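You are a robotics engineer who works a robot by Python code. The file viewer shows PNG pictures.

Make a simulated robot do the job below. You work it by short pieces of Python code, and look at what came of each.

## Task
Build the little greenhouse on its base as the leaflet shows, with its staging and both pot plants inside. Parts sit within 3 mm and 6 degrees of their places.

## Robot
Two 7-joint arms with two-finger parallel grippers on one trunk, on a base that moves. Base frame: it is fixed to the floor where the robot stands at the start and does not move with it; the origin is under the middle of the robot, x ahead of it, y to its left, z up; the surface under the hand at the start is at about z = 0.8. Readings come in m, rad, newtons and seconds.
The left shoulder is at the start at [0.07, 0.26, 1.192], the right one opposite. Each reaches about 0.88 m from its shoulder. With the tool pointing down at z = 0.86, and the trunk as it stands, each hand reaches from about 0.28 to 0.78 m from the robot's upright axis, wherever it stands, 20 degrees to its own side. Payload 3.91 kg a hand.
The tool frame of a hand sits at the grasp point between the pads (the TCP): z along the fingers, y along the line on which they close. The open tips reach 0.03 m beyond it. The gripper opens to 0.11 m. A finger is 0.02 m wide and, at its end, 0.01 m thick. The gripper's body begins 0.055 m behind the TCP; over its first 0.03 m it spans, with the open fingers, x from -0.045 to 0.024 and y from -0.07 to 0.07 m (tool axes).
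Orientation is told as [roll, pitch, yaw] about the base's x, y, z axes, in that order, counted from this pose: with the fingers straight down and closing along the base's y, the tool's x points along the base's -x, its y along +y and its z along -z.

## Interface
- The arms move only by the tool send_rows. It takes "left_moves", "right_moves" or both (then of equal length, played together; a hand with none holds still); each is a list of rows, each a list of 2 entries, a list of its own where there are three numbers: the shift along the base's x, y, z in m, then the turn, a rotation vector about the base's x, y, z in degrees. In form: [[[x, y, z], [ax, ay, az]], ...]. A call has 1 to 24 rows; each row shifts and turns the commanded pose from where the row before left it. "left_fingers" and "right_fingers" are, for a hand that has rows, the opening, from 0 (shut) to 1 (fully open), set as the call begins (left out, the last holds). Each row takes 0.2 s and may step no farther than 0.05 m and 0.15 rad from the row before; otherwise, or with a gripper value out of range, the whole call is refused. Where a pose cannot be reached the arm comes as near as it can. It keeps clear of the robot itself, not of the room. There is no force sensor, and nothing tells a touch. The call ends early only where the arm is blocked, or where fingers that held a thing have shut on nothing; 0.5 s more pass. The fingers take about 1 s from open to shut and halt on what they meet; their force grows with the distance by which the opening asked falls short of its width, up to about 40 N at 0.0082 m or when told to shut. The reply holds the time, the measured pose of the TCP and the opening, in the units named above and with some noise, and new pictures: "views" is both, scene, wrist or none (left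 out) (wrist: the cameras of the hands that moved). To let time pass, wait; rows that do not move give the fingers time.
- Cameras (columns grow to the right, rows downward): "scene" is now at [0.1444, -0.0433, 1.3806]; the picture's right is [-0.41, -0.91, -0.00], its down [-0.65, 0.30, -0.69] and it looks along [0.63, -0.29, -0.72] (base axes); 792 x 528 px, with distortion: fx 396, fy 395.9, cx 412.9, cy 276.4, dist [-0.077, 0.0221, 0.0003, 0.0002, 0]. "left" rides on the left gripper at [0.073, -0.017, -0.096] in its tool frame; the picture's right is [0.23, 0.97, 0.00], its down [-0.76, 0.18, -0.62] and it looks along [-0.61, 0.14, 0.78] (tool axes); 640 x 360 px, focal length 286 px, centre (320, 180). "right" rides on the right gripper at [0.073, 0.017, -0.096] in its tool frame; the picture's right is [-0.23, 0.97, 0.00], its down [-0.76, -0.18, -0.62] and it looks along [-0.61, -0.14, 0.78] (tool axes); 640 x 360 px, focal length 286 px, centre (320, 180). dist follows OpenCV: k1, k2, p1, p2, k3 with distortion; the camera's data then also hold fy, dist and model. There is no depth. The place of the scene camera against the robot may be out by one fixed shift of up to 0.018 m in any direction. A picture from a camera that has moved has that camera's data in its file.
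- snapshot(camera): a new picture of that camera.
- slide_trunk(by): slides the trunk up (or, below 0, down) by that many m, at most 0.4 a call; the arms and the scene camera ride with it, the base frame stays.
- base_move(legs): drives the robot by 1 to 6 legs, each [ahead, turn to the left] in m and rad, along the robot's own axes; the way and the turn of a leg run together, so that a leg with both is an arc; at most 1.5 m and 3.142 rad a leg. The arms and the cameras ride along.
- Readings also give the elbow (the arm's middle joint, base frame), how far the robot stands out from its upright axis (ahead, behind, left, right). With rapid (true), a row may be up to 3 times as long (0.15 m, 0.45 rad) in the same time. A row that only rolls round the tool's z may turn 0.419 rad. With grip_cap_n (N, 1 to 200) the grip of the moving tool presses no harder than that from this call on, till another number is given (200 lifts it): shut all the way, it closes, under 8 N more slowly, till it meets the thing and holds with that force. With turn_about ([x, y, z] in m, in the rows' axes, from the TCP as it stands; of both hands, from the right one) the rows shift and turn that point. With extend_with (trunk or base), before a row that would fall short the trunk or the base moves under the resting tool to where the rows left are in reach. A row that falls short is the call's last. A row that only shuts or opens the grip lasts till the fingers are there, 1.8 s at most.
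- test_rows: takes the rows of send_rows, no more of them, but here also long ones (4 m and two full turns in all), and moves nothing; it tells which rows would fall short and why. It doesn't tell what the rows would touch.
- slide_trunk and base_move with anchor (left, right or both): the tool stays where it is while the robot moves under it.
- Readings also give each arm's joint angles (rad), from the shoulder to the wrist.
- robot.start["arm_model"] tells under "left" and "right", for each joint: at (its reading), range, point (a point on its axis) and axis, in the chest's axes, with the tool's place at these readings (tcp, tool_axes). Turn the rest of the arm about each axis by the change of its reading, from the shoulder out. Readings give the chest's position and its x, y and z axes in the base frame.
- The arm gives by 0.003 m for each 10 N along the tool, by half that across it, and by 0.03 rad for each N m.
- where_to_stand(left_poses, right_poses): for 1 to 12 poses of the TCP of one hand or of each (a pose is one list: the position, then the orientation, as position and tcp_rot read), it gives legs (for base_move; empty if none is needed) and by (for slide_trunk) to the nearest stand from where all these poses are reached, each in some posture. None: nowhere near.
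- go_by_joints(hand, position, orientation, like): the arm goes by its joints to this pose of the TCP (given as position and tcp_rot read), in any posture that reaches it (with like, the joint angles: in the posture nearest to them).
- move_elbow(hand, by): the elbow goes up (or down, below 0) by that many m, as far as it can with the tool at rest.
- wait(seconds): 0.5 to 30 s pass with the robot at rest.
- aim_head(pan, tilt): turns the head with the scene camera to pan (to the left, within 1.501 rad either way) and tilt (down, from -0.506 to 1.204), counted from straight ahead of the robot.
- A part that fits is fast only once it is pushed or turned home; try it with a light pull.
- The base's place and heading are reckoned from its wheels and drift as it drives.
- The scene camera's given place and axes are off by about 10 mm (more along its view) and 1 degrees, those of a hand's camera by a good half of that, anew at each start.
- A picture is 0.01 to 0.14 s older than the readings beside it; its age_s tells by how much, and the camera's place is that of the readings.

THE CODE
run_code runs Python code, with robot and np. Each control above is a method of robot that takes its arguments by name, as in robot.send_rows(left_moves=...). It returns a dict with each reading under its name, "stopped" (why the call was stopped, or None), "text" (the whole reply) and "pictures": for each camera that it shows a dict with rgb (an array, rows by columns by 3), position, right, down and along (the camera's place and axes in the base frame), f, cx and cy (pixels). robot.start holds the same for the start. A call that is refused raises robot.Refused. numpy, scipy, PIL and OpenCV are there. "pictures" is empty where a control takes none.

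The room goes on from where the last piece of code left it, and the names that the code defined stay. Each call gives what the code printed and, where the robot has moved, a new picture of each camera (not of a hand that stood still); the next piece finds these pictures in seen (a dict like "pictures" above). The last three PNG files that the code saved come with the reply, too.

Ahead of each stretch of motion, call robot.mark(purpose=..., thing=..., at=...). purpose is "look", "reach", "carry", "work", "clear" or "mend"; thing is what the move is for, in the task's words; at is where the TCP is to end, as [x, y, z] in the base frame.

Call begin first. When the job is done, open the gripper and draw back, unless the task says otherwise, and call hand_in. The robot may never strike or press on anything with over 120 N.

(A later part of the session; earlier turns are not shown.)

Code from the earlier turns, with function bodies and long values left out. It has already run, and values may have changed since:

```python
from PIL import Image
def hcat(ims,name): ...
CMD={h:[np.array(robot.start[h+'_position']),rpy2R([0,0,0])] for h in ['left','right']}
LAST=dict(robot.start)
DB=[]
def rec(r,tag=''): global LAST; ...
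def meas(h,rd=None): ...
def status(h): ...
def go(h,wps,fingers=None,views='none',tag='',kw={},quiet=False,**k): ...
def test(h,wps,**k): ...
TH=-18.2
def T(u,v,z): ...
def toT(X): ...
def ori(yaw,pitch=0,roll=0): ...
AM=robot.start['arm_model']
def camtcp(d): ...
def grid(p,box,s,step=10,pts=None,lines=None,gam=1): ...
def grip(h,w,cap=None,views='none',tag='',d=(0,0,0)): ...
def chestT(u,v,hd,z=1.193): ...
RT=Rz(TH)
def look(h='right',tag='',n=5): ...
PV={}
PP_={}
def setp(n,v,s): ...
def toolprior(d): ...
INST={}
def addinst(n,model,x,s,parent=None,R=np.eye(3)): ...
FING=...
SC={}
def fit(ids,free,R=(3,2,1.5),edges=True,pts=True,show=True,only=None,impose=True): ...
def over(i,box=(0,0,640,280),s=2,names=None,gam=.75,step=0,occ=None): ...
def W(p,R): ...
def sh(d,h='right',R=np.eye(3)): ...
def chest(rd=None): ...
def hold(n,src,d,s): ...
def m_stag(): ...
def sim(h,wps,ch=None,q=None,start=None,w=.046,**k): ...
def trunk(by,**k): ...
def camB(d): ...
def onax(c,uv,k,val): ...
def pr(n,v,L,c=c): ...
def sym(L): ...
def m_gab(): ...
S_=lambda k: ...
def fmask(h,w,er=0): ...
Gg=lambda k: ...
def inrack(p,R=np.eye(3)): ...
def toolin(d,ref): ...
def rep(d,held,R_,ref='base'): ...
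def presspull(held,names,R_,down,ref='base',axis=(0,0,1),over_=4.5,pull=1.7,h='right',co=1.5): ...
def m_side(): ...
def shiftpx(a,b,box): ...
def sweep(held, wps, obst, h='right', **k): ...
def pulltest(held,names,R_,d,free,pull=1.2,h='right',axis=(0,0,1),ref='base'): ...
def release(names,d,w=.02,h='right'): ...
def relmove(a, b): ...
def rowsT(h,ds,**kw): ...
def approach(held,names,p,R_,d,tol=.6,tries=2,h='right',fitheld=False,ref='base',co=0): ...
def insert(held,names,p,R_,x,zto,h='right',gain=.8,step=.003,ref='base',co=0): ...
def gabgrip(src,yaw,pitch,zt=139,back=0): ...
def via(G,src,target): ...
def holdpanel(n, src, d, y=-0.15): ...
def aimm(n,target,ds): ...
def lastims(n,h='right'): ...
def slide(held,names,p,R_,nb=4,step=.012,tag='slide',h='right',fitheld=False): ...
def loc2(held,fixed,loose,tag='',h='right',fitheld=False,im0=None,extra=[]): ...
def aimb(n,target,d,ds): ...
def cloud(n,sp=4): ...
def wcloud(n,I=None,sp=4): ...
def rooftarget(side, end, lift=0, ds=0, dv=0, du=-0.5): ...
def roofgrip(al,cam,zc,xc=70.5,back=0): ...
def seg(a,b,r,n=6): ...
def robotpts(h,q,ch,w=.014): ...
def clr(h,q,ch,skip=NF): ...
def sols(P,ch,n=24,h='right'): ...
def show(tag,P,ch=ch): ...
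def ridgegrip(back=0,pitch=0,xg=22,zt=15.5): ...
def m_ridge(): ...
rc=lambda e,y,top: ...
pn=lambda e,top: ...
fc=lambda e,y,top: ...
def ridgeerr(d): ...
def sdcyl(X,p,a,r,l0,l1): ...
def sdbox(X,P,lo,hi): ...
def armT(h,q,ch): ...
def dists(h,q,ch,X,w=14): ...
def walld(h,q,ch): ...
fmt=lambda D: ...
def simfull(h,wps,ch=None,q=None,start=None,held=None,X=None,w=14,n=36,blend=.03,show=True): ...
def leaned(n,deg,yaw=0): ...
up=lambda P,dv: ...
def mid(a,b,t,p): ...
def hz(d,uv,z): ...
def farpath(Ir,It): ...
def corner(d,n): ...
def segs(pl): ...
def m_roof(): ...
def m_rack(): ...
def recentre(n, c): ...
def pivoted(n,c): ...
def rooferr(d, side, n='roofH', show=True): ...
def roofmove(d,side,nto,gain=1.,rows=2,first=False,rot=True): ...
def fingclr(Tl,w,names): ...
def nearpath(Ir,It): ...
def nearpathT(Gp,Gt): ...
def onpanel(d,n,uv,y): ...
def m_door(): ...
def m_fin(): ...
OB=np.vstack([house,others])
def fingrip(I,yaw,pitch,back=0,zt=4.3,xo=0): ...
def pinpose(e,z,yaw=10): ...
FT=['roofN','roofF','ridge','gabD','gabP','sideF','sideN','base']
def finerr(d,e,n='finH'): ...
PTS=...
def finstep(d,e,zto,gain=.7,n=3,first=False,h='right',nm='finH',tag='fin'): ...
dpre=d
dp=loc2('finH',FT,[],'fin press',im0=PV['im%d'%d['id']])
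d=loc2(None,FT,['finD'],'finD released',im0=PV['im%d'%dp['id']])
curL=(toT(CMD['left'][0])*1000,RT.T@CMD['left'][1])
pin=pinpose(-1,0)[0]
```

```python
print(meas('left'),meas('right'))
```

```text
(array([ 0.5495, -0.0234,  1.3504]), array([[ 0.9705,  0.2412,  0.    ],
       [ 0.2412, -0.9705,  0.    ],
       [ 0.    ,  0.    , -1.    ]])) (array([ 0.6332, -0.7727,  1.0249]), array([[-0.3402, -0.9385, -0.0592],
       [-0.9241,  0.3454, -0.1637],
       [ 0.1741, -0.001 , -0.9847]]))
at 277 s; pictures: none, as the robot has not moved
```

```python
print(np.array(AM['left']['range']).round(2).tolist())
pl=pinpose(-1,0);print(pl[0])
ch0=chest();c0=toT(ch0[0]);hd0=np.degrees(np.arctan2(ch0[1][1,0],ch0[1][0,0]))-TH;print(c0,hd0,TH)
def moved(P,ch0,ch1):
    Rr=ch1[1]@ch0[1].T;return [ch1[0]+Rr@(P[0]-ch0[0]),Rr@P[1]]
for dh in (-12,-18,-24):
  for dz in (0,-.06):
    ch1=chestT(c0[0],c0[1],hd0+dh,c0[2]+dz);st=moved(CMD['left'],ch0,ch1)
    for yaw in (220,245,268):
        print(dh,dz,yaw,(toT(st[0])*1000).round(),end='')
        pre=W(pl[0]+[0,0,32.5+18],ori(yaw));
        simfull('left',[W(pl[0]+[-10,20,130],ori(yaw)),pre,W(pl[0]+[0,0,28],ori(yaw))],ch1,start=st)
```

```text
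[[-1.15, 2.97], [-0.4, 2.57], [-2.57, 2.57], [0.03, 2.51], [-1.47, 1.47], [-2.01, 2.01], [-3.0, 3.0]]
[ 848.6914 -408.8733  992.5775]
[ 0.2984 -0.3586  1.4173] 12.95006652027416 -18.2
-12 0 220 [ 631.   90. 1347.]   fing -2@100 body 73@100 cam 133@100 j7 128@100 j6 171@100 j5 195@100 fore 266@100 wall 37@100 right 544@100 leaf 104@61 table 188@100 marg 1@0 ik -2@0 q2 -36@100 [ 1.61 -0.36 -2.38  1.02 -0.84  0.43  0.64]
-12 0 245 [ 631.   90. 1347.]   fing 1@100 body 73@100 cam 133@100 j7 128@100 j6 171@100 j5 196@100 fore 266@100 wall 53@100 right 548@100 leaf 106@61 table 188@100 marg 1@0 ik -2@0 q2 -35@100 [ 1.6  -0.35 -2.36  1.02 -0.86  0.42  1.06]
-12 0 268 [ 631.   90. 1347.]   fing 5@100 body 73@100 cam 133@100 j7 128@100 j6 171@100 j5 196@100 fore 265@100 wall 57@100 right 548@100 leaf 108@61 table 188@100 marg 1@0 ik -2@0 q2 -35@100 [ 1.6  -0.35 -2.35  1.01 -0.88  0.41  1.44]
-12 -0.06 220 [ 631.   90. 1287.]   fing -2@100 body 73@100 cam 133@100 j7 128@100 j6 171@100 j5 194@100 fore 264@100 wall 37@100 right 544@100 leaf 90@61 table 188@100 marg 1@0 ik -2@0 q2 -33@100 [ 1.75 -0.33 -2.32  1.14 -0.86  0.47  0.69]
-12 -0.06 245 [ 631.   90. 1287.]   fing 1@100 body 73@100 cam 133@100 j7 128@100 j6 171@100 j5 194@100 fore 263@100 wall 53@100 right 548@100 leaf 92@58 table 188@100 marg 1@0 ik -2@0 q2 -32@100 [ 1.74 -0.32 -2.31  1.13 -0.89  0.46  1.11]
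-12 -0.06 268 [ 631.   90. 1287.]   fing 5@100 body 73@100 cam 133@100 j7 128@100 j6 171@100 j5 195@100 fore 262@100 wall 57@100 right 549@100 leaf 91@55 table 188@100 marg 1@0 ik -2@0 q2 -32@100 [ 1.74 -0.32 -2.29  1.13 -0.91  0.45  1.49]
-18 0 220 [ 676.   53. 1347.]   fing -2@100 body 73@100 cam 133@100 j7 128@100 j6 171@100 j5 199@100 fore 270@100 wall 37@100 right 544@100 leaf 106@61 table 188@100 marg 1@0 ik -2@0 q2 -20@100 [ 1.64 -0.2  -2.34  1.2  -0.84  0.33  0.71]
-18 0 245 [ 676.   53. 1347.]   fing 1@100 body 73@100 cam 133@100 j7 128@100 j6 171@100 j5 199@100 fore 270@100 wall 53@100 right 548@100 leaf 108@61 table 188@100 marg 1@0 ik -2@0 q2 -20@100 [ 1.63 -0.2  -2.33  1.2  -0.86  0.32  1.14]
-18 0 268 [ 676.   53. 1347.]   fing 5@100 body 73@100 cam 133@100 j7 128@100 j6 171@100 j5 200@100 fore 269@100 wall 57@100 right 549@100 leaf 110@58 table 188@100 marg 1@0 ik -2@0 q2 -19@100 [ 1.63 -0.19 -2.31  1.19 -0.87  0.31  1.53]
-18 -0.06 220 [ 676.   53. 1287.]   fing -2@100 body 73@100 cam 133@100 j7 128@100 j6 171@100 j5 197@100 fore 267@100 wall 37@100 right 544@100 leaf 90@55 table 188@100 marg 1@0 ik -2@0 q2 -17@100 [ 1.77 -0.17 -2.3   1.31 -0.87  0.38  0.76]
-18 -0.06 245 [ 676.   53. 1287.]   fing 1@100 body 73@100 cam 133@100 j7 128@100 j6 171@100 j5 197@100 fore 266@100 wall 53@100 right 548@100 leaf 92@55 table 188@100 marg 1@0 ik -2@0 q2 -17@100 [ 1.76 -0.17 -2.28  1.3  -0.89  0.37  1.18]
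-18 -0.06 268 [ 676.   53. 1287.]   fing 5@100 body 73@100 cam 133@100 j7 128@100 j6 171@100 j5 198@100 fore 266@100 wall 57@100 right 549@100 leaf 94@55 table 188@100 marg 1@0 ik -2@0 q2 -16@100 [ 1.76 -0.16 -2.27  1.3  -0.9   0.36  1.57]
-24 0 220 [ 717.   11. 1347.]   fing -2@100 body 73@100 cam 133@100 j7 128@100 j6 171@100 j5 202@100 fore 273@100 wall 37@100 right 544@100 leaf 110@58 table 188@100 marg 1@0 ik -2@0 q2 -5@100 [ 1.66 -0.05 -2.33  1.36 -0.83  0.24  0.79]
-24 0 245 [ 717.   11. 1347.]   fing 1@100 body 73@100 cam 133@100 j7 128@100 j6 171@100 j5 202@100 fore 272@100 wall 53@100 right 548@100 leaf 111@58 table 188@100 marg 1@0 ik -2@0 q2 -5@100 [ 1.66 -0.05 -2.31  1.35 -0.85  0.23  1.21]
-24 0 268 [ 717.   11. 1347.]   fing 5@100 body 73@100 cam 133@100 j7 128@100 j6 171@100 j5 203@100 fore 272@100 wall 57@100 right 549@100 leaf 113@55 table 188@100 marg 1@0 ik -2@0 q2 -4@100 [ 1.65 -0.04 -2.3   1.35 -0.86  0.22  1.6 ]
-24 -0.06 220 [ 717.   11. 1287.]   fing -2@100 body 73@100 cam 133@100 j7 128@100 j6 171@100 j5 200@100 fore 270@100 wall 37@100 right 544@100 leaf 93@52 table 188@100 marg 1@0 ik -2@0 q2 -3@100 [ 1.79 -0.03 -2.29  1.45 -0.87  0.3   0.83]
-24 -0.06 245 [ 717.   11. 1287.]   fing 1@100 body 73@100 cam 133@100 j7 128@100 j6 171@100 j5 200@100 fore 269@100 wall 53@100 right 548@100 leaf 94@52 table 188@100 marg 1@0 ik -2@0 q2 -2@100 [ 1.78 -0.02 -2.28  1.45 -0.88  0.29  1.26]
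-24 -0.06 268 [ 717.   11. 1287.]   fing 5@100 body 73@100 cam 133@100 j7 128@100 j6 171@100 j5 201@100 fore 269@100 wall 57@100 right 548@100 leaf 96@52 table 188@100 marg 1@0 ik -2@0 q2 -2@100 [ 1.78 -0.02 -2.26  1.45 -0.9   0.28  1.65]
at 277 s; pictures: none, as the robot has not moved
```

```python
P0=CMD['right']
wps=[sh([0,0,52]),sh([-35,-35,90])]
q_,A=simfull('right',wps,w=26,blend=.012)
for dh in (-10,-20):
    ch1=chestT(c0[0],c0[1],hd0+dh,c0[2]);print(dh,{k:round(v) for k,v in {**walld('right',q_,ch1),**dists('right',q_,ch1,OB,26)}.items()});print('  left',{k:round(v) for k,v in walld('left',np.array(LAST['left_joint angles']),ch1).items()})
r=test('right',wps,blend=.012,step=.025)
if 'every row' in r['text']:
    robot.mark(purpose='clear',thing='finial on the door end',at=wps[-1][0].tolist())
    go('right',wps,blend=.012,step=.025)
    d=look('right','after finD',4)
```

```text
fing 9@0 body 75@0 cam 132@0 j7 130@0 j6 173@0 j5 208@0 fore 261@0 wall 50@0 right 207@100 leaf 287@0 table 189@0 marg 14@100 ik -0@0 q2 52@0 [ 1.79  0.67 -2.09  2.02 -1.33 -0.01  1.57]
-10 {'wall': 124, 'right': 131, 'leaf': 423, 'table': 278, 'marg': 14, 'fing': 146, 'body': 180, 'cam': 284, 'j7': 228, 'j6': 265, 'j5': 300, 'fore': 371}
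  left {'wall': 266, 'right': 996, 'leaf': 335, 'table': 518, 'marg': 0}
-20 {'wall': 173, 'right': 69, 'leaf': 503, 'table': 278, 'marg': 14, 'fing': 196, 'body': 238, 'cam': 322, 'j7': 278, 'j6': 305, 'j5': 335, 'fore': 417}
  left {'wall': 182, 'right': 976, 'leaf': 289, 'table': 518, 'marg': 0}
6 every row is in reach
right pos [ 0.5886 -0.7953  1.1168] rpy [-0.1 10.  69.8] open 0.026 err mm [-1.4  0.2  4.7] deg [ 0.08 -0.27 -0.16] t 278.8
177 right cam-cmd [-0.98  0.12  3.19] [ 0.01 -0.26 -0.12] cam-meas [ 0.46 -0.13 -1.48]
at 279 s; pictures: scene, right
```

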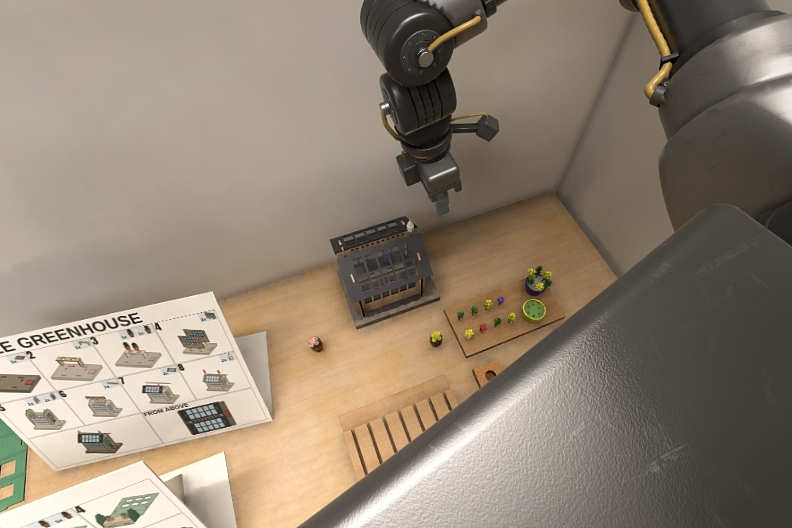

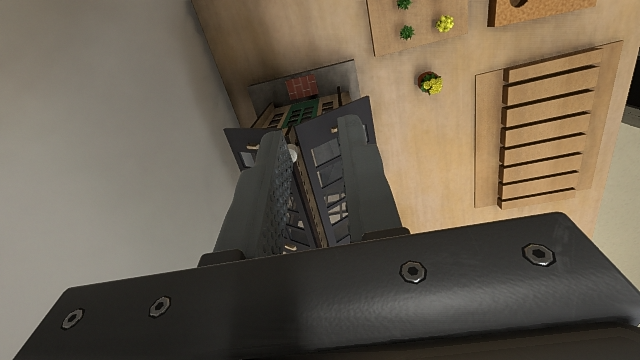

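```python
dl=look('left','finL held',5)
print(PV['finH'],INST['finH'],PP_['finH'],PV['heleft'],PP_['heleft'],PV['heright'])
addinst('finL','fin',[0.3,0,32.5,0,0,0],[1.5,.4,2,.5,1.5,.01],'tool',R=np.diag([1.,-1,-1]))
SC[dl['id']]=['finL']
hcat([over(dl['id'],(280,100,380,200),7),grid(dl,(280,100,380,200),7,10)],'a.png')
print(FING['left'],PV['tip'])
```

```text
178 left cam-cmd [ 0.52 -1.57  4.88] [-0.1   0.01 -0.05] cam-meas [ 0.52 -0.37  1.48]
[-2.297   0.0347 34.003   0.0081  0.071   0.    ] ('fin', 'tool', array([[-0.1691, -0.9703,  0.1732],
       [-0.9852,  0.1716, -0.0006],
       [-0.0292, -0.1707, -0.9849]])) (array([-2.0981,  0.    , 34.1522,  0.    ,  0.    ,  0.    ]), array([0.4 , 0.4 , 0.5 , 0.3 , 0.5 , 0.01])) [-0.2823 -4.8963 -0.9699 -0.2835 -0.4083  0.1675] (array([0., 0., 0., 0., 0., 0.]), array([4. , 4. , 4. , 0.5, 0.5, 0.5])) [-2.7955  2.533   1.1069 -0.3267  0.3057  0.2885]
[(0.11, [(216.5, 98.3), (216.7, 134.3), (438.3, 144.3), (421.8, 173.5)]), (0.0501, [(281, 111.8), None, (383.5, 133.4), (370.6, 163)]), (0.0349, [(296.7, 115), None, (369.3, 130.5), (357.6, 161)]), (0.0117, [(321, 120), None, (347.3, 125.5), None])] [ 9.6459  0.8749 29.4946]
at 279 s; pictures: a.png
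```

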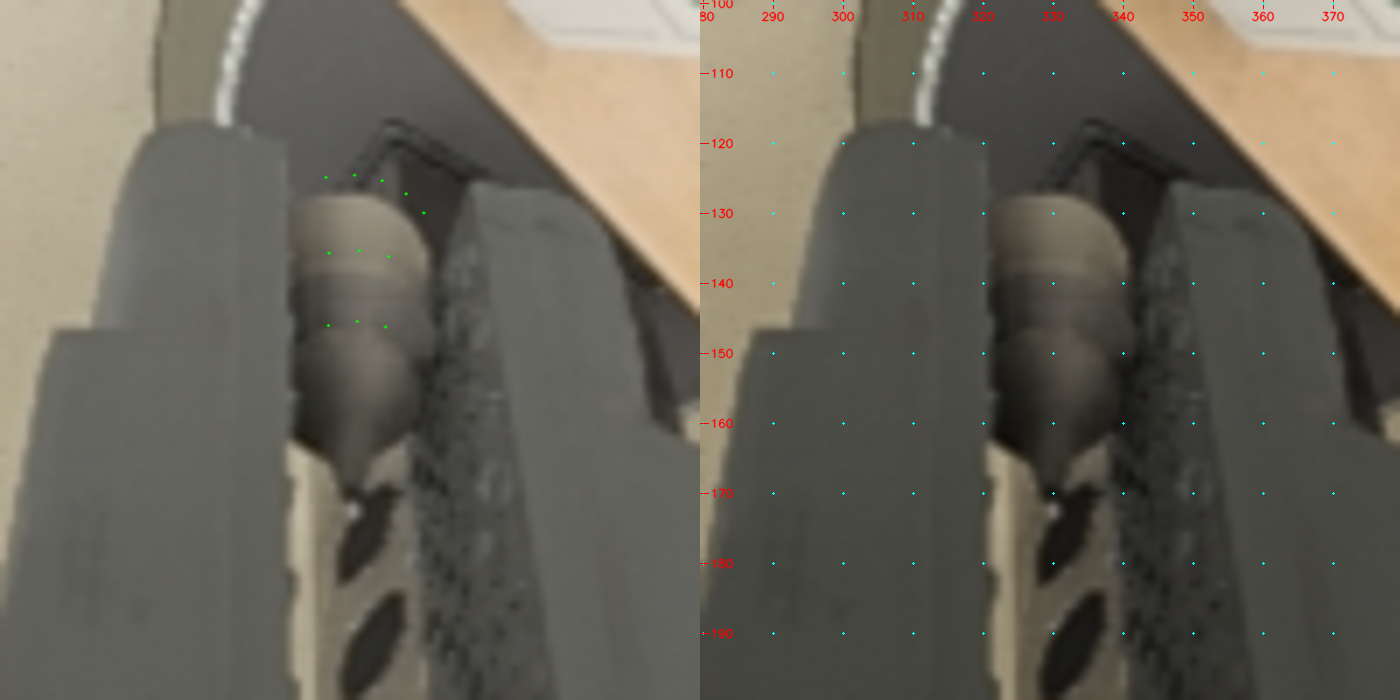

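```python
print([(p[0],p[1],np.round(p[2]() if callable(p[2]) else p[2],2).tolist(),p[3],p[4]) for p in PTS if p[1] and p[1].startswith('fin')])
ids=[d['id'] for d in DB if d['id'] in SC and 'finH' in SC[d['id']]];print([(i,DB[i]['tag']) for i in ids])
print([(d['id'],d['tag'],(toT(meas('left',d['rd'])[0])*1000).round(1).tolist(),d['rd']['left_opening'],SC.get(d['id'])) for d in DB if d['cam']=='left'])
i=ids[0]
hcat([over(i,(260,100,360,200),7,names=['finH']),grid(DB[i],(260,100,360,200),7,10)],'a.png')
print({n:(INST[n][:2],PV[n].round(2).tolist()) for n in INST if n.startswith('fin')})
```

```text
[(109, 'fin2', [0.0, 0.0, 27.28], (107.5, 126.8), 0.3), (109, 'fin2', [0.0, 0.0, 10.71], (118.7, 124.6), 0.4), (109, 'fin2', [0, 0, 0], (125.6, 123.4), 0.5), (110, 'fin2', [0.0, 0.0, 27.28], (77.8, 139.8), 0.3), (110, 'fin2', [0.0, 0.0, 10.71], (91.8, 136.6), 0.4), (110, 'fin2', [0, 0, 0], (100, 135), 0.5), (122, 'fin2', [0.0, 0.0, 27.28], (129.4, 125.7), 0.3), (122, 'fin2', [0.0, 0.0, 10.71], (139.7, 123.9), 0.4), (122, 'fin2', [0, 0, 0], (146.1, 122.6), 0.5), (123, 'fin2', [0.0, 0.0, 27.28], (106.1, 130.5), 0.3), (123, 'fin2', [0.0, 0.0, 10.71], (119, 127.9), 0.4), (123, 'fin2', [0, 0, 0], (126.6, 126.5), 0.5)]
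[(170, 'fin2 grip'), (171, 'fin2 pre-place'), (172, 'fin'), (173, 'fin'), (174, 'fin'), (175, 'fin press')]
[(2, 'start', [447.1, 96.4, 1152.0], 0.11, None), (4, 'leaflet', [653.4, 44.5, 1140.1], 0.11, None), (6, 'finL1', [477.9, 452.9, 1020.3], 0.0501, None), (8, 'finL2', [484.9, 455.0, 887.8], 0.0349, None), (9, 'finL3', [486.1, 453.1, 832.7], 0.0349, None), (10, 'finL grip', [488.8, 455.2, 831.8], 0.019, None), (11, 'finL grip2', [488.3, 455.0, 831.7], 0.0117, None), (12, 'finL held', [184.1, 526.0, 1123.8], 0.0117, None), (16, 'predrive', [184.4, 526.3, 1294.3], 0.0117, None), (20, 'stop1', [654.6, -203.3, 1295.3], 0.0117, ['rack', 'ridge0', 'roof1', 'roof2', 'side1', 'side2', 'gab1', 'gab2']), (23, 'stand2', [530.1, 149.3, 1294.2], 0.0117, None), (108, 'gab view', [530.1, 148.0, 1350.3], 0.0117, None), (178, 'finL held', [530.5, 148.2, 1350.5], 0.0117, ['finL'])]
{'fin2': (('fin', None), [486.39, -698.85, 801.2, 0.0, -0.0, -0.0]), 'finH': (('fin', 'tool'), [-2.3, 0.03, 34.0, 0.01, 0.07, 0.0]), 'finD': (('fin', 'ridge'), [65.18, -0.27, 30.46, -0.16, -0.07, -0.0]), 'finL': (('fin', 'tool'), [0.3, 0.0, 32.5, 0.0, 0.0, 0.0])}
at 279 s; pictures: a.png
```

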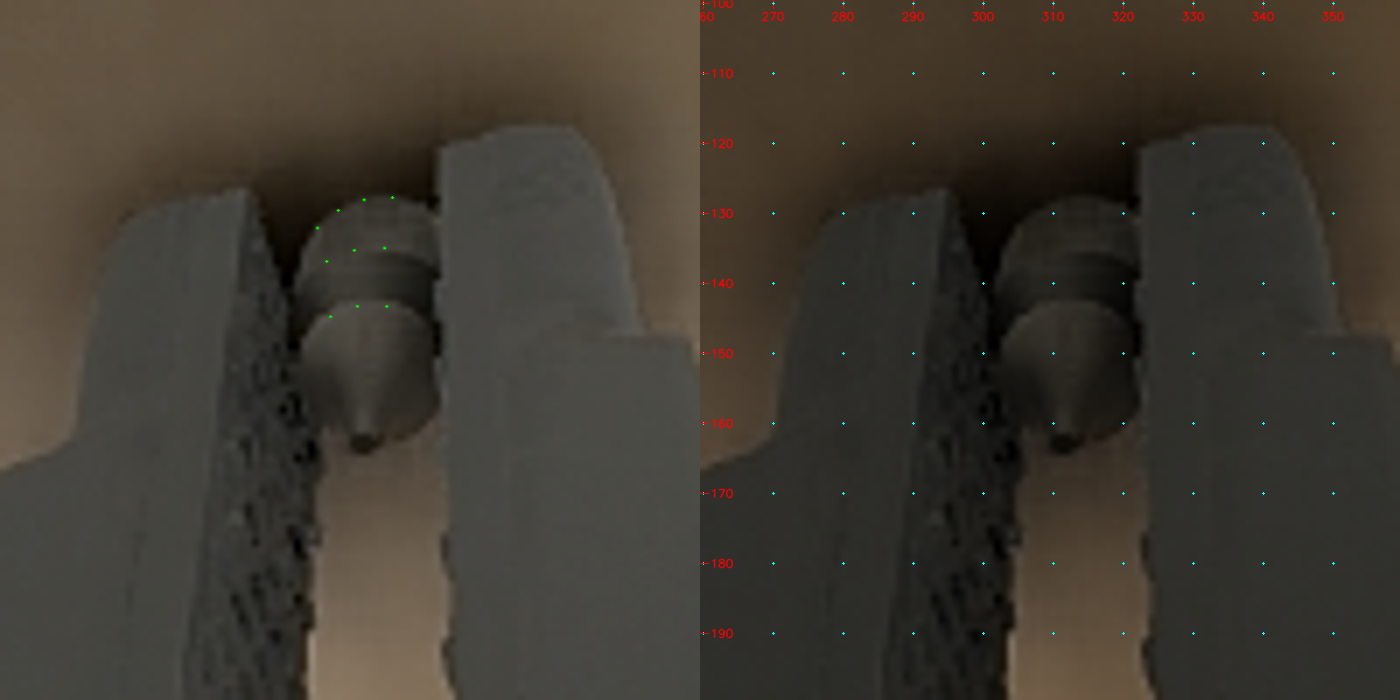

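```python
for i in (6,8,9,10,11):
    d=DB[i];print(i,toolprior(d)[0].round(2),(toT(d['cmd']['left'][0])*1000).round(2),(toT(camtcp(d)[0])*1000).round(2),np.degrees(d['rd']['left_tcp_rot']).round(2),d['rd']['t'])
hcat([Image.fromarray(DB[i]['rgb']) for i in (6,8)],'a.png')
hcat([grid(DB[i],(280,100,380,200),5,10) for i in (9,10,11)],'b.png')
hcat([Image.fromarray(DB[i]['rgb']) for i in (9,11)],'c.png')
```

```text
6 [ 477.94  452.94 1020.3 ] [ 478.  455. 1020.] [ 477.47  452.06 1021.18] [  0.17  -0.11 178.08] 7.2
8 [484.94 455.03 887.8 ] [485.38 454.33 890.  ] [484.52 454.82 890.91] [  -0.29    0.06 -178.13] 8.7
9 [486.1  453.09 832.7 ] [487.34 454.76 835.  ] [486.18 452.83 833.64] [  -0.17    0.06 -178.13] 10.0
10 [488.77 455.23 831.8 ] [488.45 456.18 835.5 ] [489.07 454.46 833.94] [  -0.17    0.17 -178.13] 11.3
11 [488.32 454.98 831.7 ] [488.45 456.18 835.5 ] [488.64 454.18 833.81] [  -0.17    0.06 -178.13] 12.1
at 279 s; pictures: a.png, b.png, c.png
```

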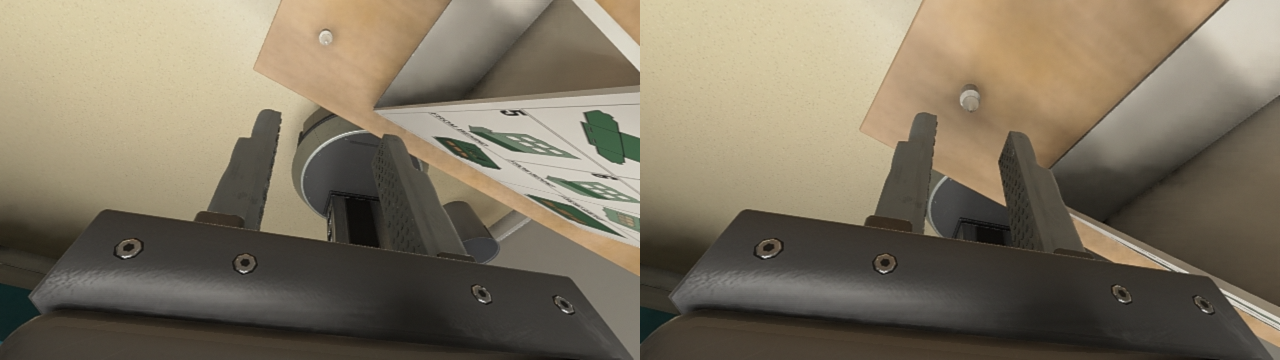

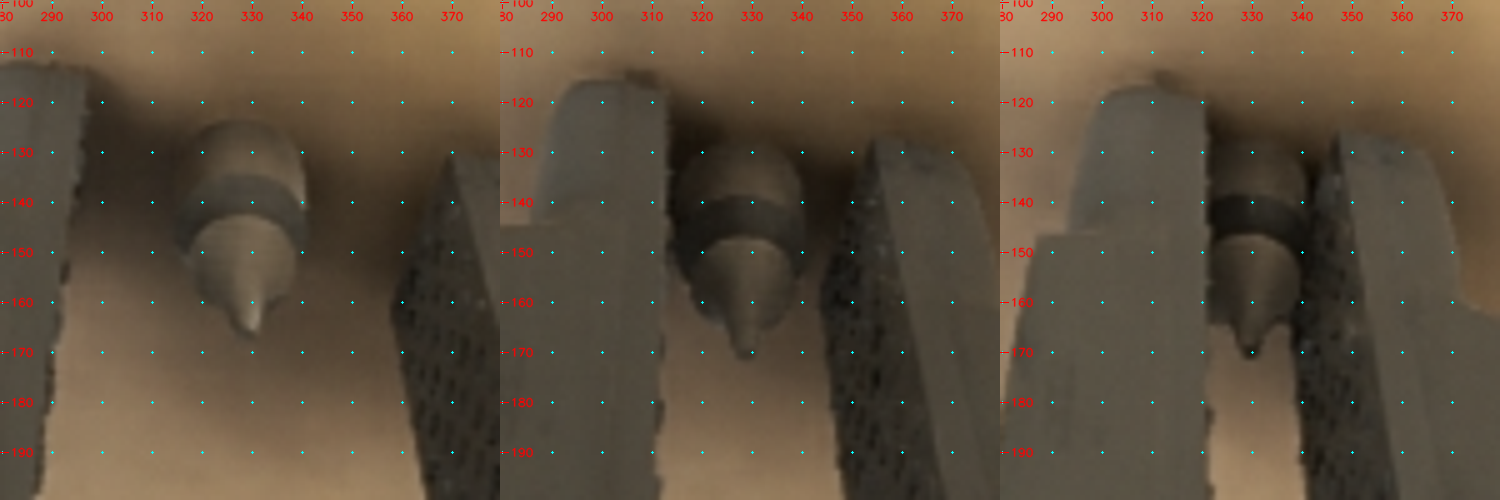

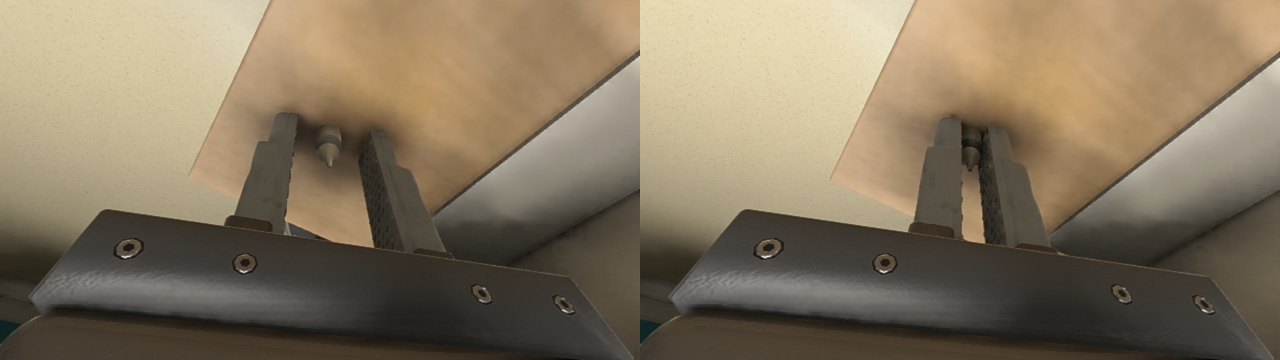

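```python
setp('finL',[-.4,0,31.5,0,0,0],[1.5,.5,.5,.4,1.0,.01])
i=dl['id'];PTS.append((i,'finL',[0,0,27.28],(329.8,169.6),.5))
fit([i],['finL'],R=(2.5,2,1.5),impose=False)
hcat([over(i,(280,100,380,200),7)],'a.png')
ch0=chest();c0=toT(ch0[0]);q_=np.array(LAST['right_joint angles'])
for dh in (-14,-16,-18):
    ch1=chestT(c0[0],c0[1],hd0+dh,c0[2]);print(dh,{k:round(v) for k,v in {**walld('right',q_,ch1)}.items()})
P=W(pl[0]+[0,0,28],ori(265))
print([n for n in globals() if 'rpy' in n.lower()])
print(robot.where_to_stand(left_poses=[P[0].tolist()+[0,0,float(np.radians(265+TH-360))]])['text'])
```

```text
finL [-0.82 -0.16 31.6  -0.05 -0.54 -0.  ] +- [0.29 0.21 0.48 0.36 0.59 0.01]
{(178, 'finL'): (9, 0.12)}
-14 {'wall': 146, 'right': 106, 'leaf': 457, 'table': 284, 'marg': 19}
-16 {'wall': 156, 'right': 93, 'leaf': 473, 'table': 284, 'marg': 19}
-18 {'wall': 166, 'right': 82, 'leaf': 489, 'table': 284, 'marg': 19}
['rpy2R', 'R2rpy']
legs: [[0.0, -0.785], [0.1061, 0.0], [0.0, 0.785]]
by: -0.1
at 279 s; pictures: scene, a.png
```

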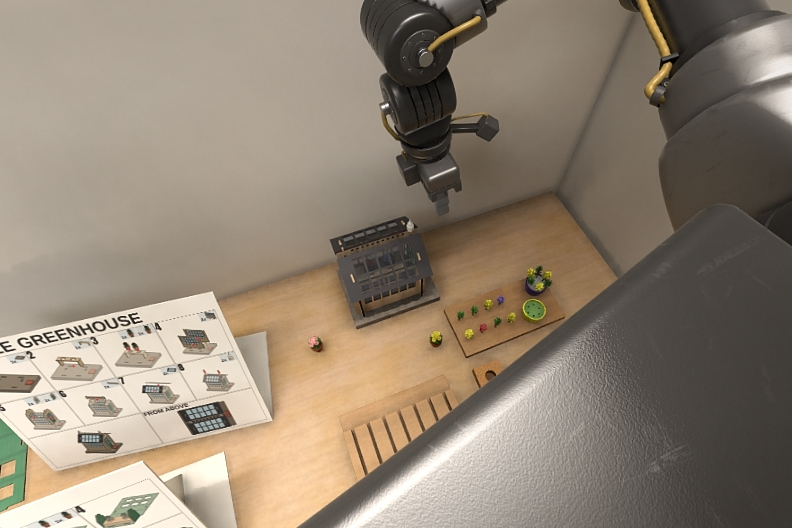

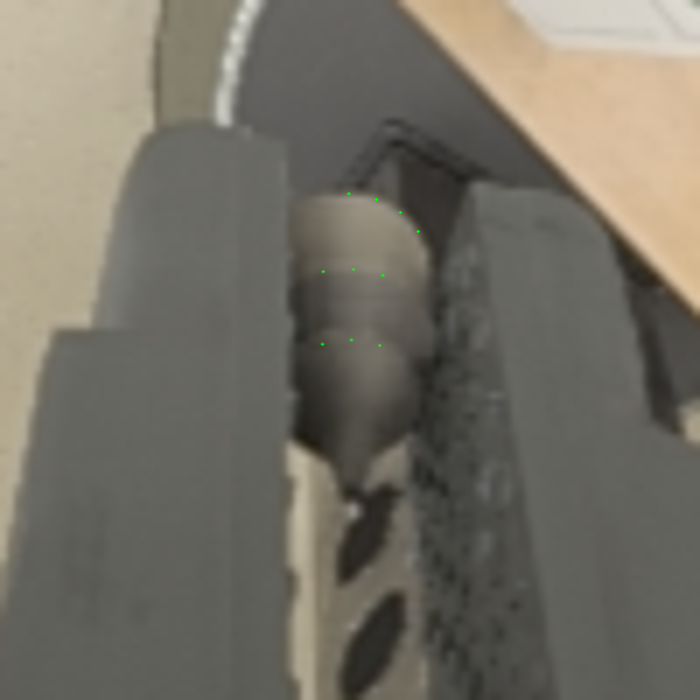

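```python
tgt=W(pl[0]+[0,0,31.6],ori(265))
robot.mark(purpose='carry',thing='second finial to the ridge pin at the plain gable',at=tgt[0].tolist())
ch0=chest();b0={h:(meas(h)[0]-CMD[h][0]) for h in CMD}
r=rec(robot.base_move(legs=[[0,-0.305]]),'turn for finial');print(r['text'])
ch1=chest()
for h in CMD:
    CMD[h]=moved(CMD[h],ch0,ch1);status(h)
```

```text
t: 280.7
left_position: [0.6566, -0.1594, 1.3515]
left_tcp_rot: [-0.003, 0.002, 3.079]
left_opening: 0.0117
left_joint angles: [2.927, 1.058, -2.552, 2.281, -1.466, 0.588, -0.286]
left_elbow: [0.5251, 0.0451, 1.6081]
right_position: [0.4601, -0.9046, 1.1172]
right_tcp_rot: [-0.001, 0.176, 0.911]
right_opening: 0.026
right_joint angles: [1.841, 0.653, -2.157, 2.046, -1.279, 0.01, 1.588]
right_elbow: [0.3381, -1.0149, 1.4864]
trunk travel left (down, up): [-0.927, 0.013]
robot x, y, heading: [0.1668, -0.4336, -0.396]
stands out: [0.513, 0.284, 0.662, 0.549]
chest position: [0.1727, -0.4342, 1.4168]
chest axes: [[0.9214, -0.3885, -0.0001], [0.3885, 0.9214, 0.0005], [-0.0001, -0.0006, 1.0]]
head pan, tilt: [-0.621, 1.052]
left pos [ 0.6566 -0.1594  1.3515] rpy [ -0.2   0.1 176.4] open 0.0117 err mm [-0.9 -1.6  4.2] deg [ 0.09 -0.04  0.01] t 280.7
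right pos [ 0.4601 -0.9046  1.1172] rpy [-0.1 10.1 52.2] open 0.026 err mm [-1.9  0.8  5.2] deg [-0.07 -0.22 -0.14] t 280.7
at 281 s; pictures: scene, right, left
```

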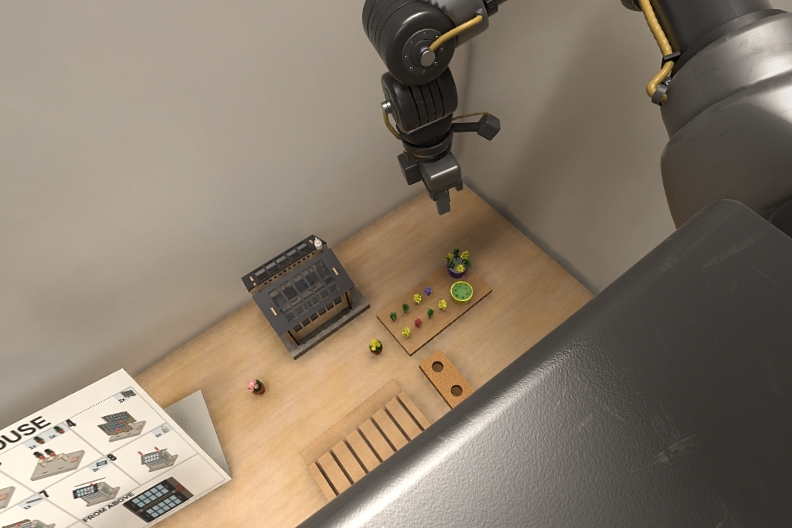

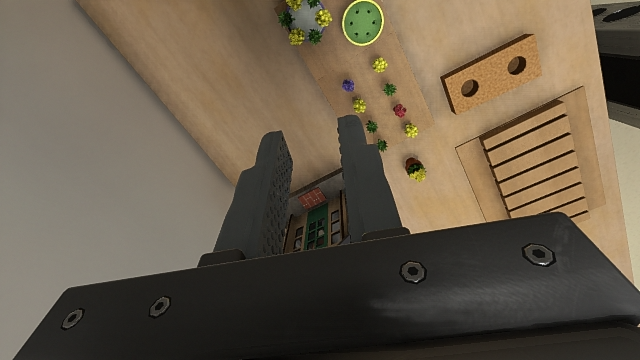

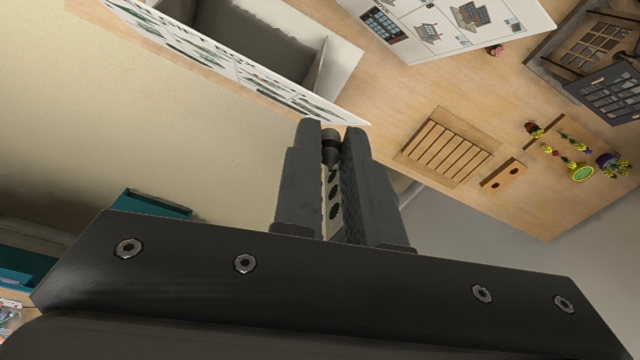

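```python
dr=look('right','after turn',4);dl=look('left','after turn',4)
for d in (dr,dl):
    SC[d['id']]=FT+['rack'];setp('im%d'%d['id'],np.zeros(6),[6,6,1.5,.15,.15,.6])
hcat([over(dr['id'],(240,60,640,280),3)],'a.png');hcat([over(dl['id'],(360,0,640,200),4)],'b.png')
```

```text
180 right cam-cmd [-1.35  0.11  3.66] [-0.06 -0.24 -0.06] cam-meas [ 0.56 -0.67 -1.55]
181 left cam-cmd [-1.33 -1.15  3.9 ] [ 0.07 -0.01 -0.07] cam-meas [-0.47  0.45 -0.26]
at 281 s; pictures: a.png, b.png
```

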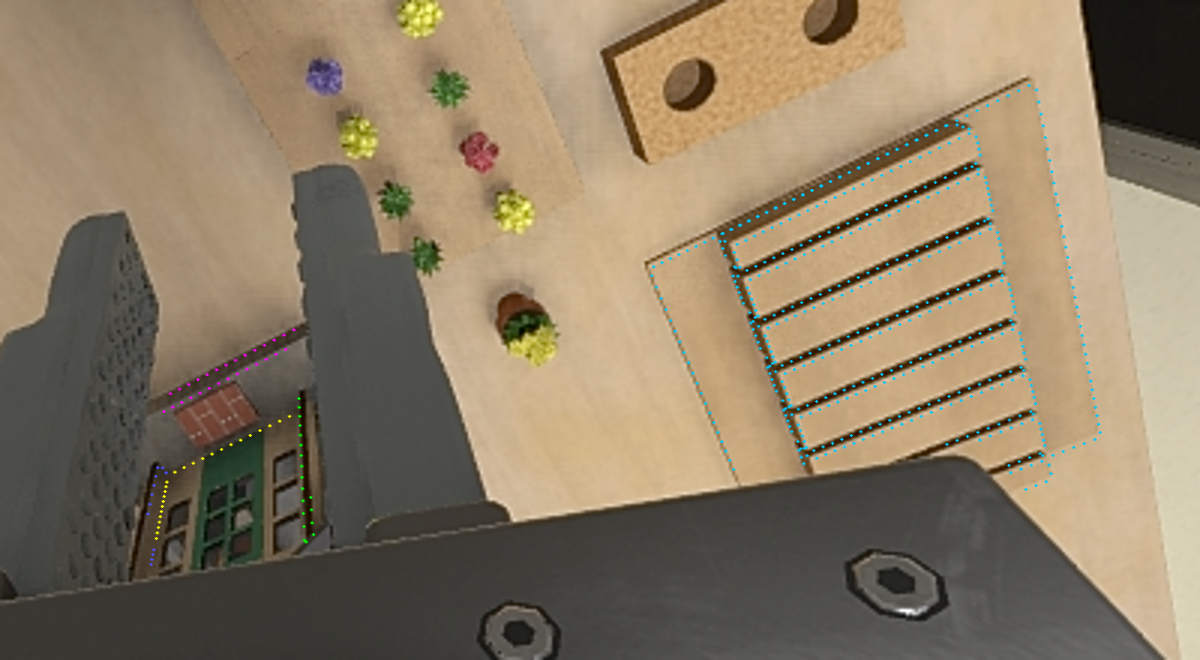

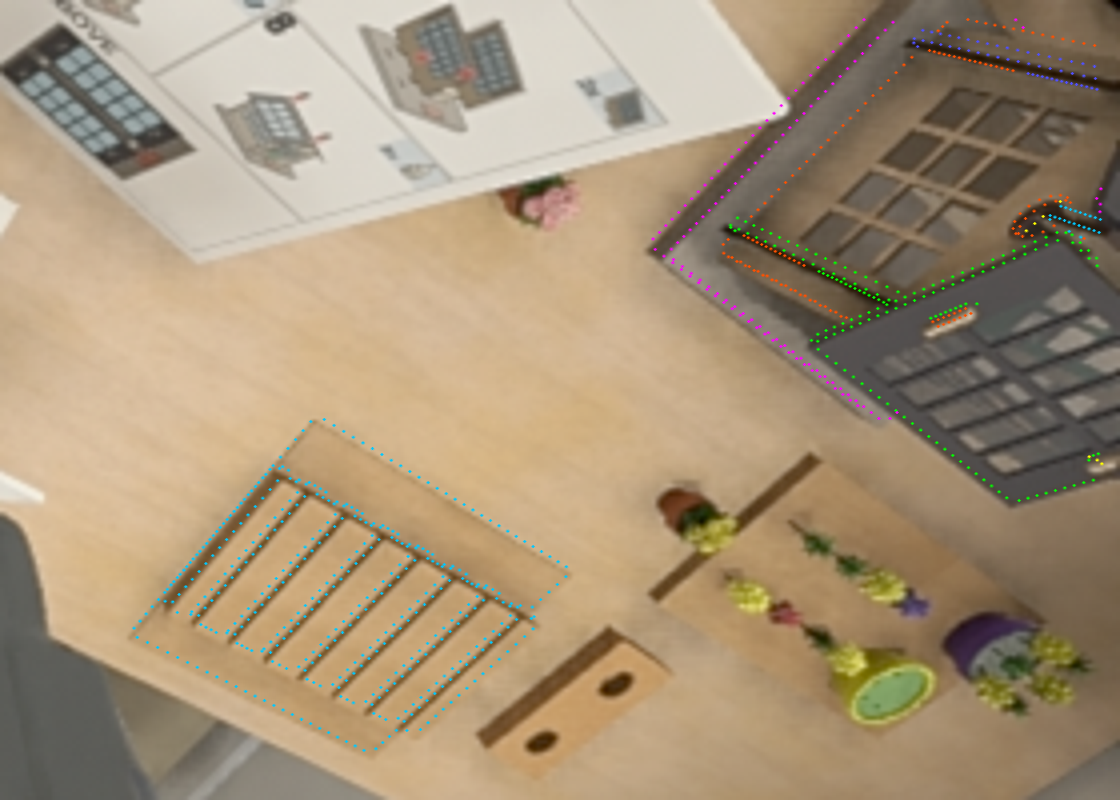

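```python
fit([dr['id']],[],R=(3,2.5,2,1.5,1.5))
fit([dl['id']],[],R=(3.5,3,2.5,2,1.5,1.5))
hcat([over(dr['id'],(240,60,640,280),3)],'a.png');hcat([over(dl['id'],(360,0,640,200),4)],'b.png')
print((toT(CMD['left'][0])*1000).round())
Rf=ori(266);pre=pl[0]-Rf@PV['finL'][:3]+[0,0,30];print(pre)
wps=[W(pre+[-15,45,120],ori(262)),W(pre+[0,0,40],Rf),W(pre,Rf)]
simfull('left',wps);r=test('left',wps)
```

```text
im180 [-1.34  1.52 -0.76  0.12 -0.02 -0.16] +- [0.6  0.38 0.69 0.07 0.08 0.04]
{(180, 'roofN'): (2, 0.68), (180, 'gabD'): (9, 0.58), (180, 'sideF'): (3, 0.64), (180, 'sideN'): (14, 1.14), (180, 'base'): (17, 0.08), (180, 'rack'): (349, 0.17)}
im181 [ 0.26  0.2   0.84  0.19 -0.42 -0.09] +- [1.12 0.87 0.79 0.09 0.07 0.07]
{(181, 'roofN'): (26, 0.1), (181, 'roofF'): (3, 0.31), (181, 'ridge'): (9, 0.79), (181, 'gabD'): (3, 0.58), (181, 'gabP'): (46, 0.19), (181, 'sideF'): (25, 0.19), (181, 'sideN'): (12, 0.64), (181, 'base'): (39, 0.15), (181, 'rack'): (140, 0.17)}
[ 674.   55. 1347.]
[ 848.9123 -408.0643 1054.1801]
   fing 23@100 body 107@100 cam 161@100 j7 162@100 j6 205@100 j5 232@100 fore 300@100 wall 56@97 right 550@97 leaf 134@61 table 222@100 marg 1@0 ik -2@0 q2 -18@100 [ 1.7  -0.18 -2.28  1.25 -0.89  0.34  1.52]
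17 every row is in reach
at 281 s; pictures: scene, a.png, b.png
```

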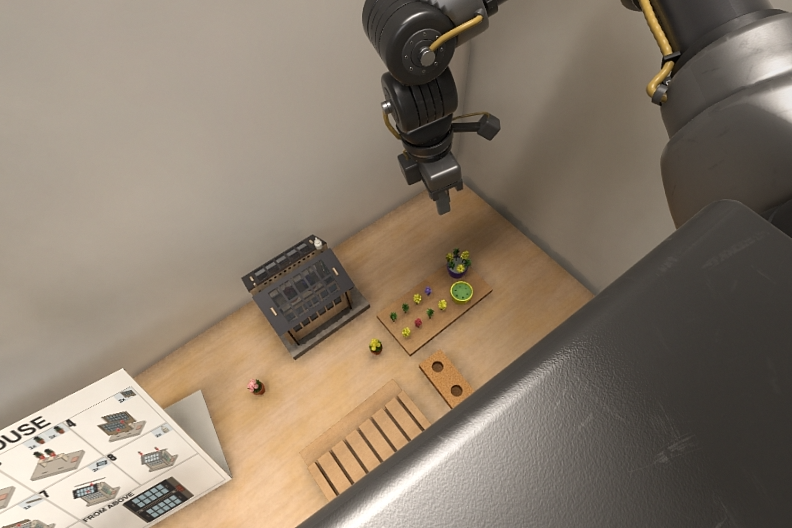

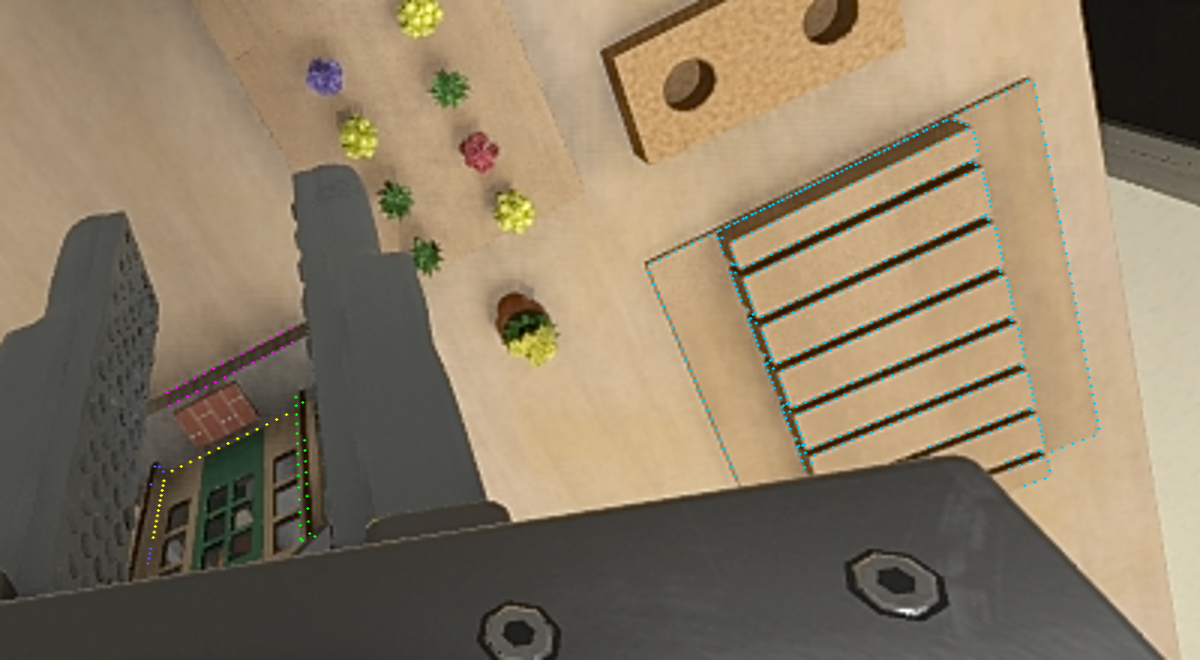

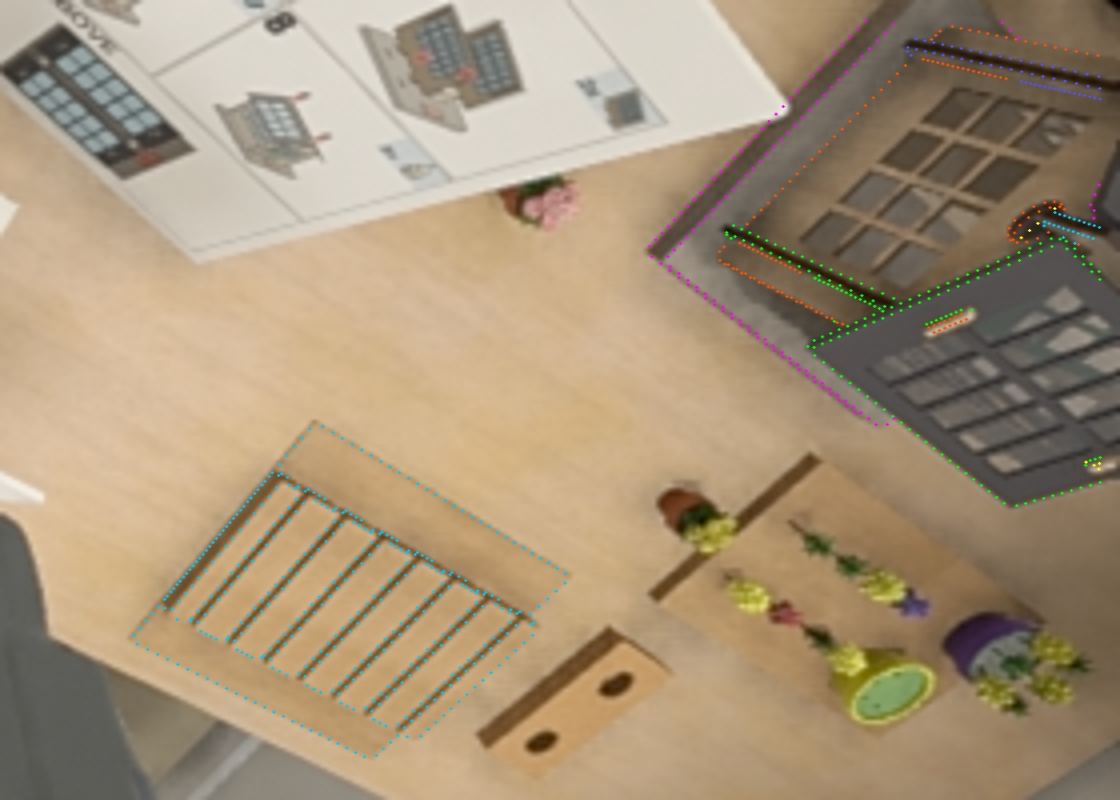

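```python
go('left',wps);print(LAST['left_joint angles'],LAST['chest position'])
d=look('left','finL pre-place',5);i=d['id'];SC[i]=FT+['finL'];setp('im%d'%i,np.zeros(6),[3,3,1.5,.25,.25,.3])
hcat([over(i,(160,0,520,240),4)],'a.png')
```

```text
left pos [ 0.6806 -0.656   1.057 ] rpy [   0.    -0.3 -112.4] open 0.0117 err mm [ 1.6 -3.2  2.8] deg [-0.32  0.13 -0.21] t 284.8
[1.641, -0.154, -2.164, 1.203, -1.016, 0.272, 1.421] [0.1718, -0.4342, 1.4207]
182 left cam-cmd [ 0.82 -2.61  3.07] [-0.33  0.12 -0.27] cam-meas [-0.79  0.6   0.25]
at 285 s; pictures: scene, left, a.png
```

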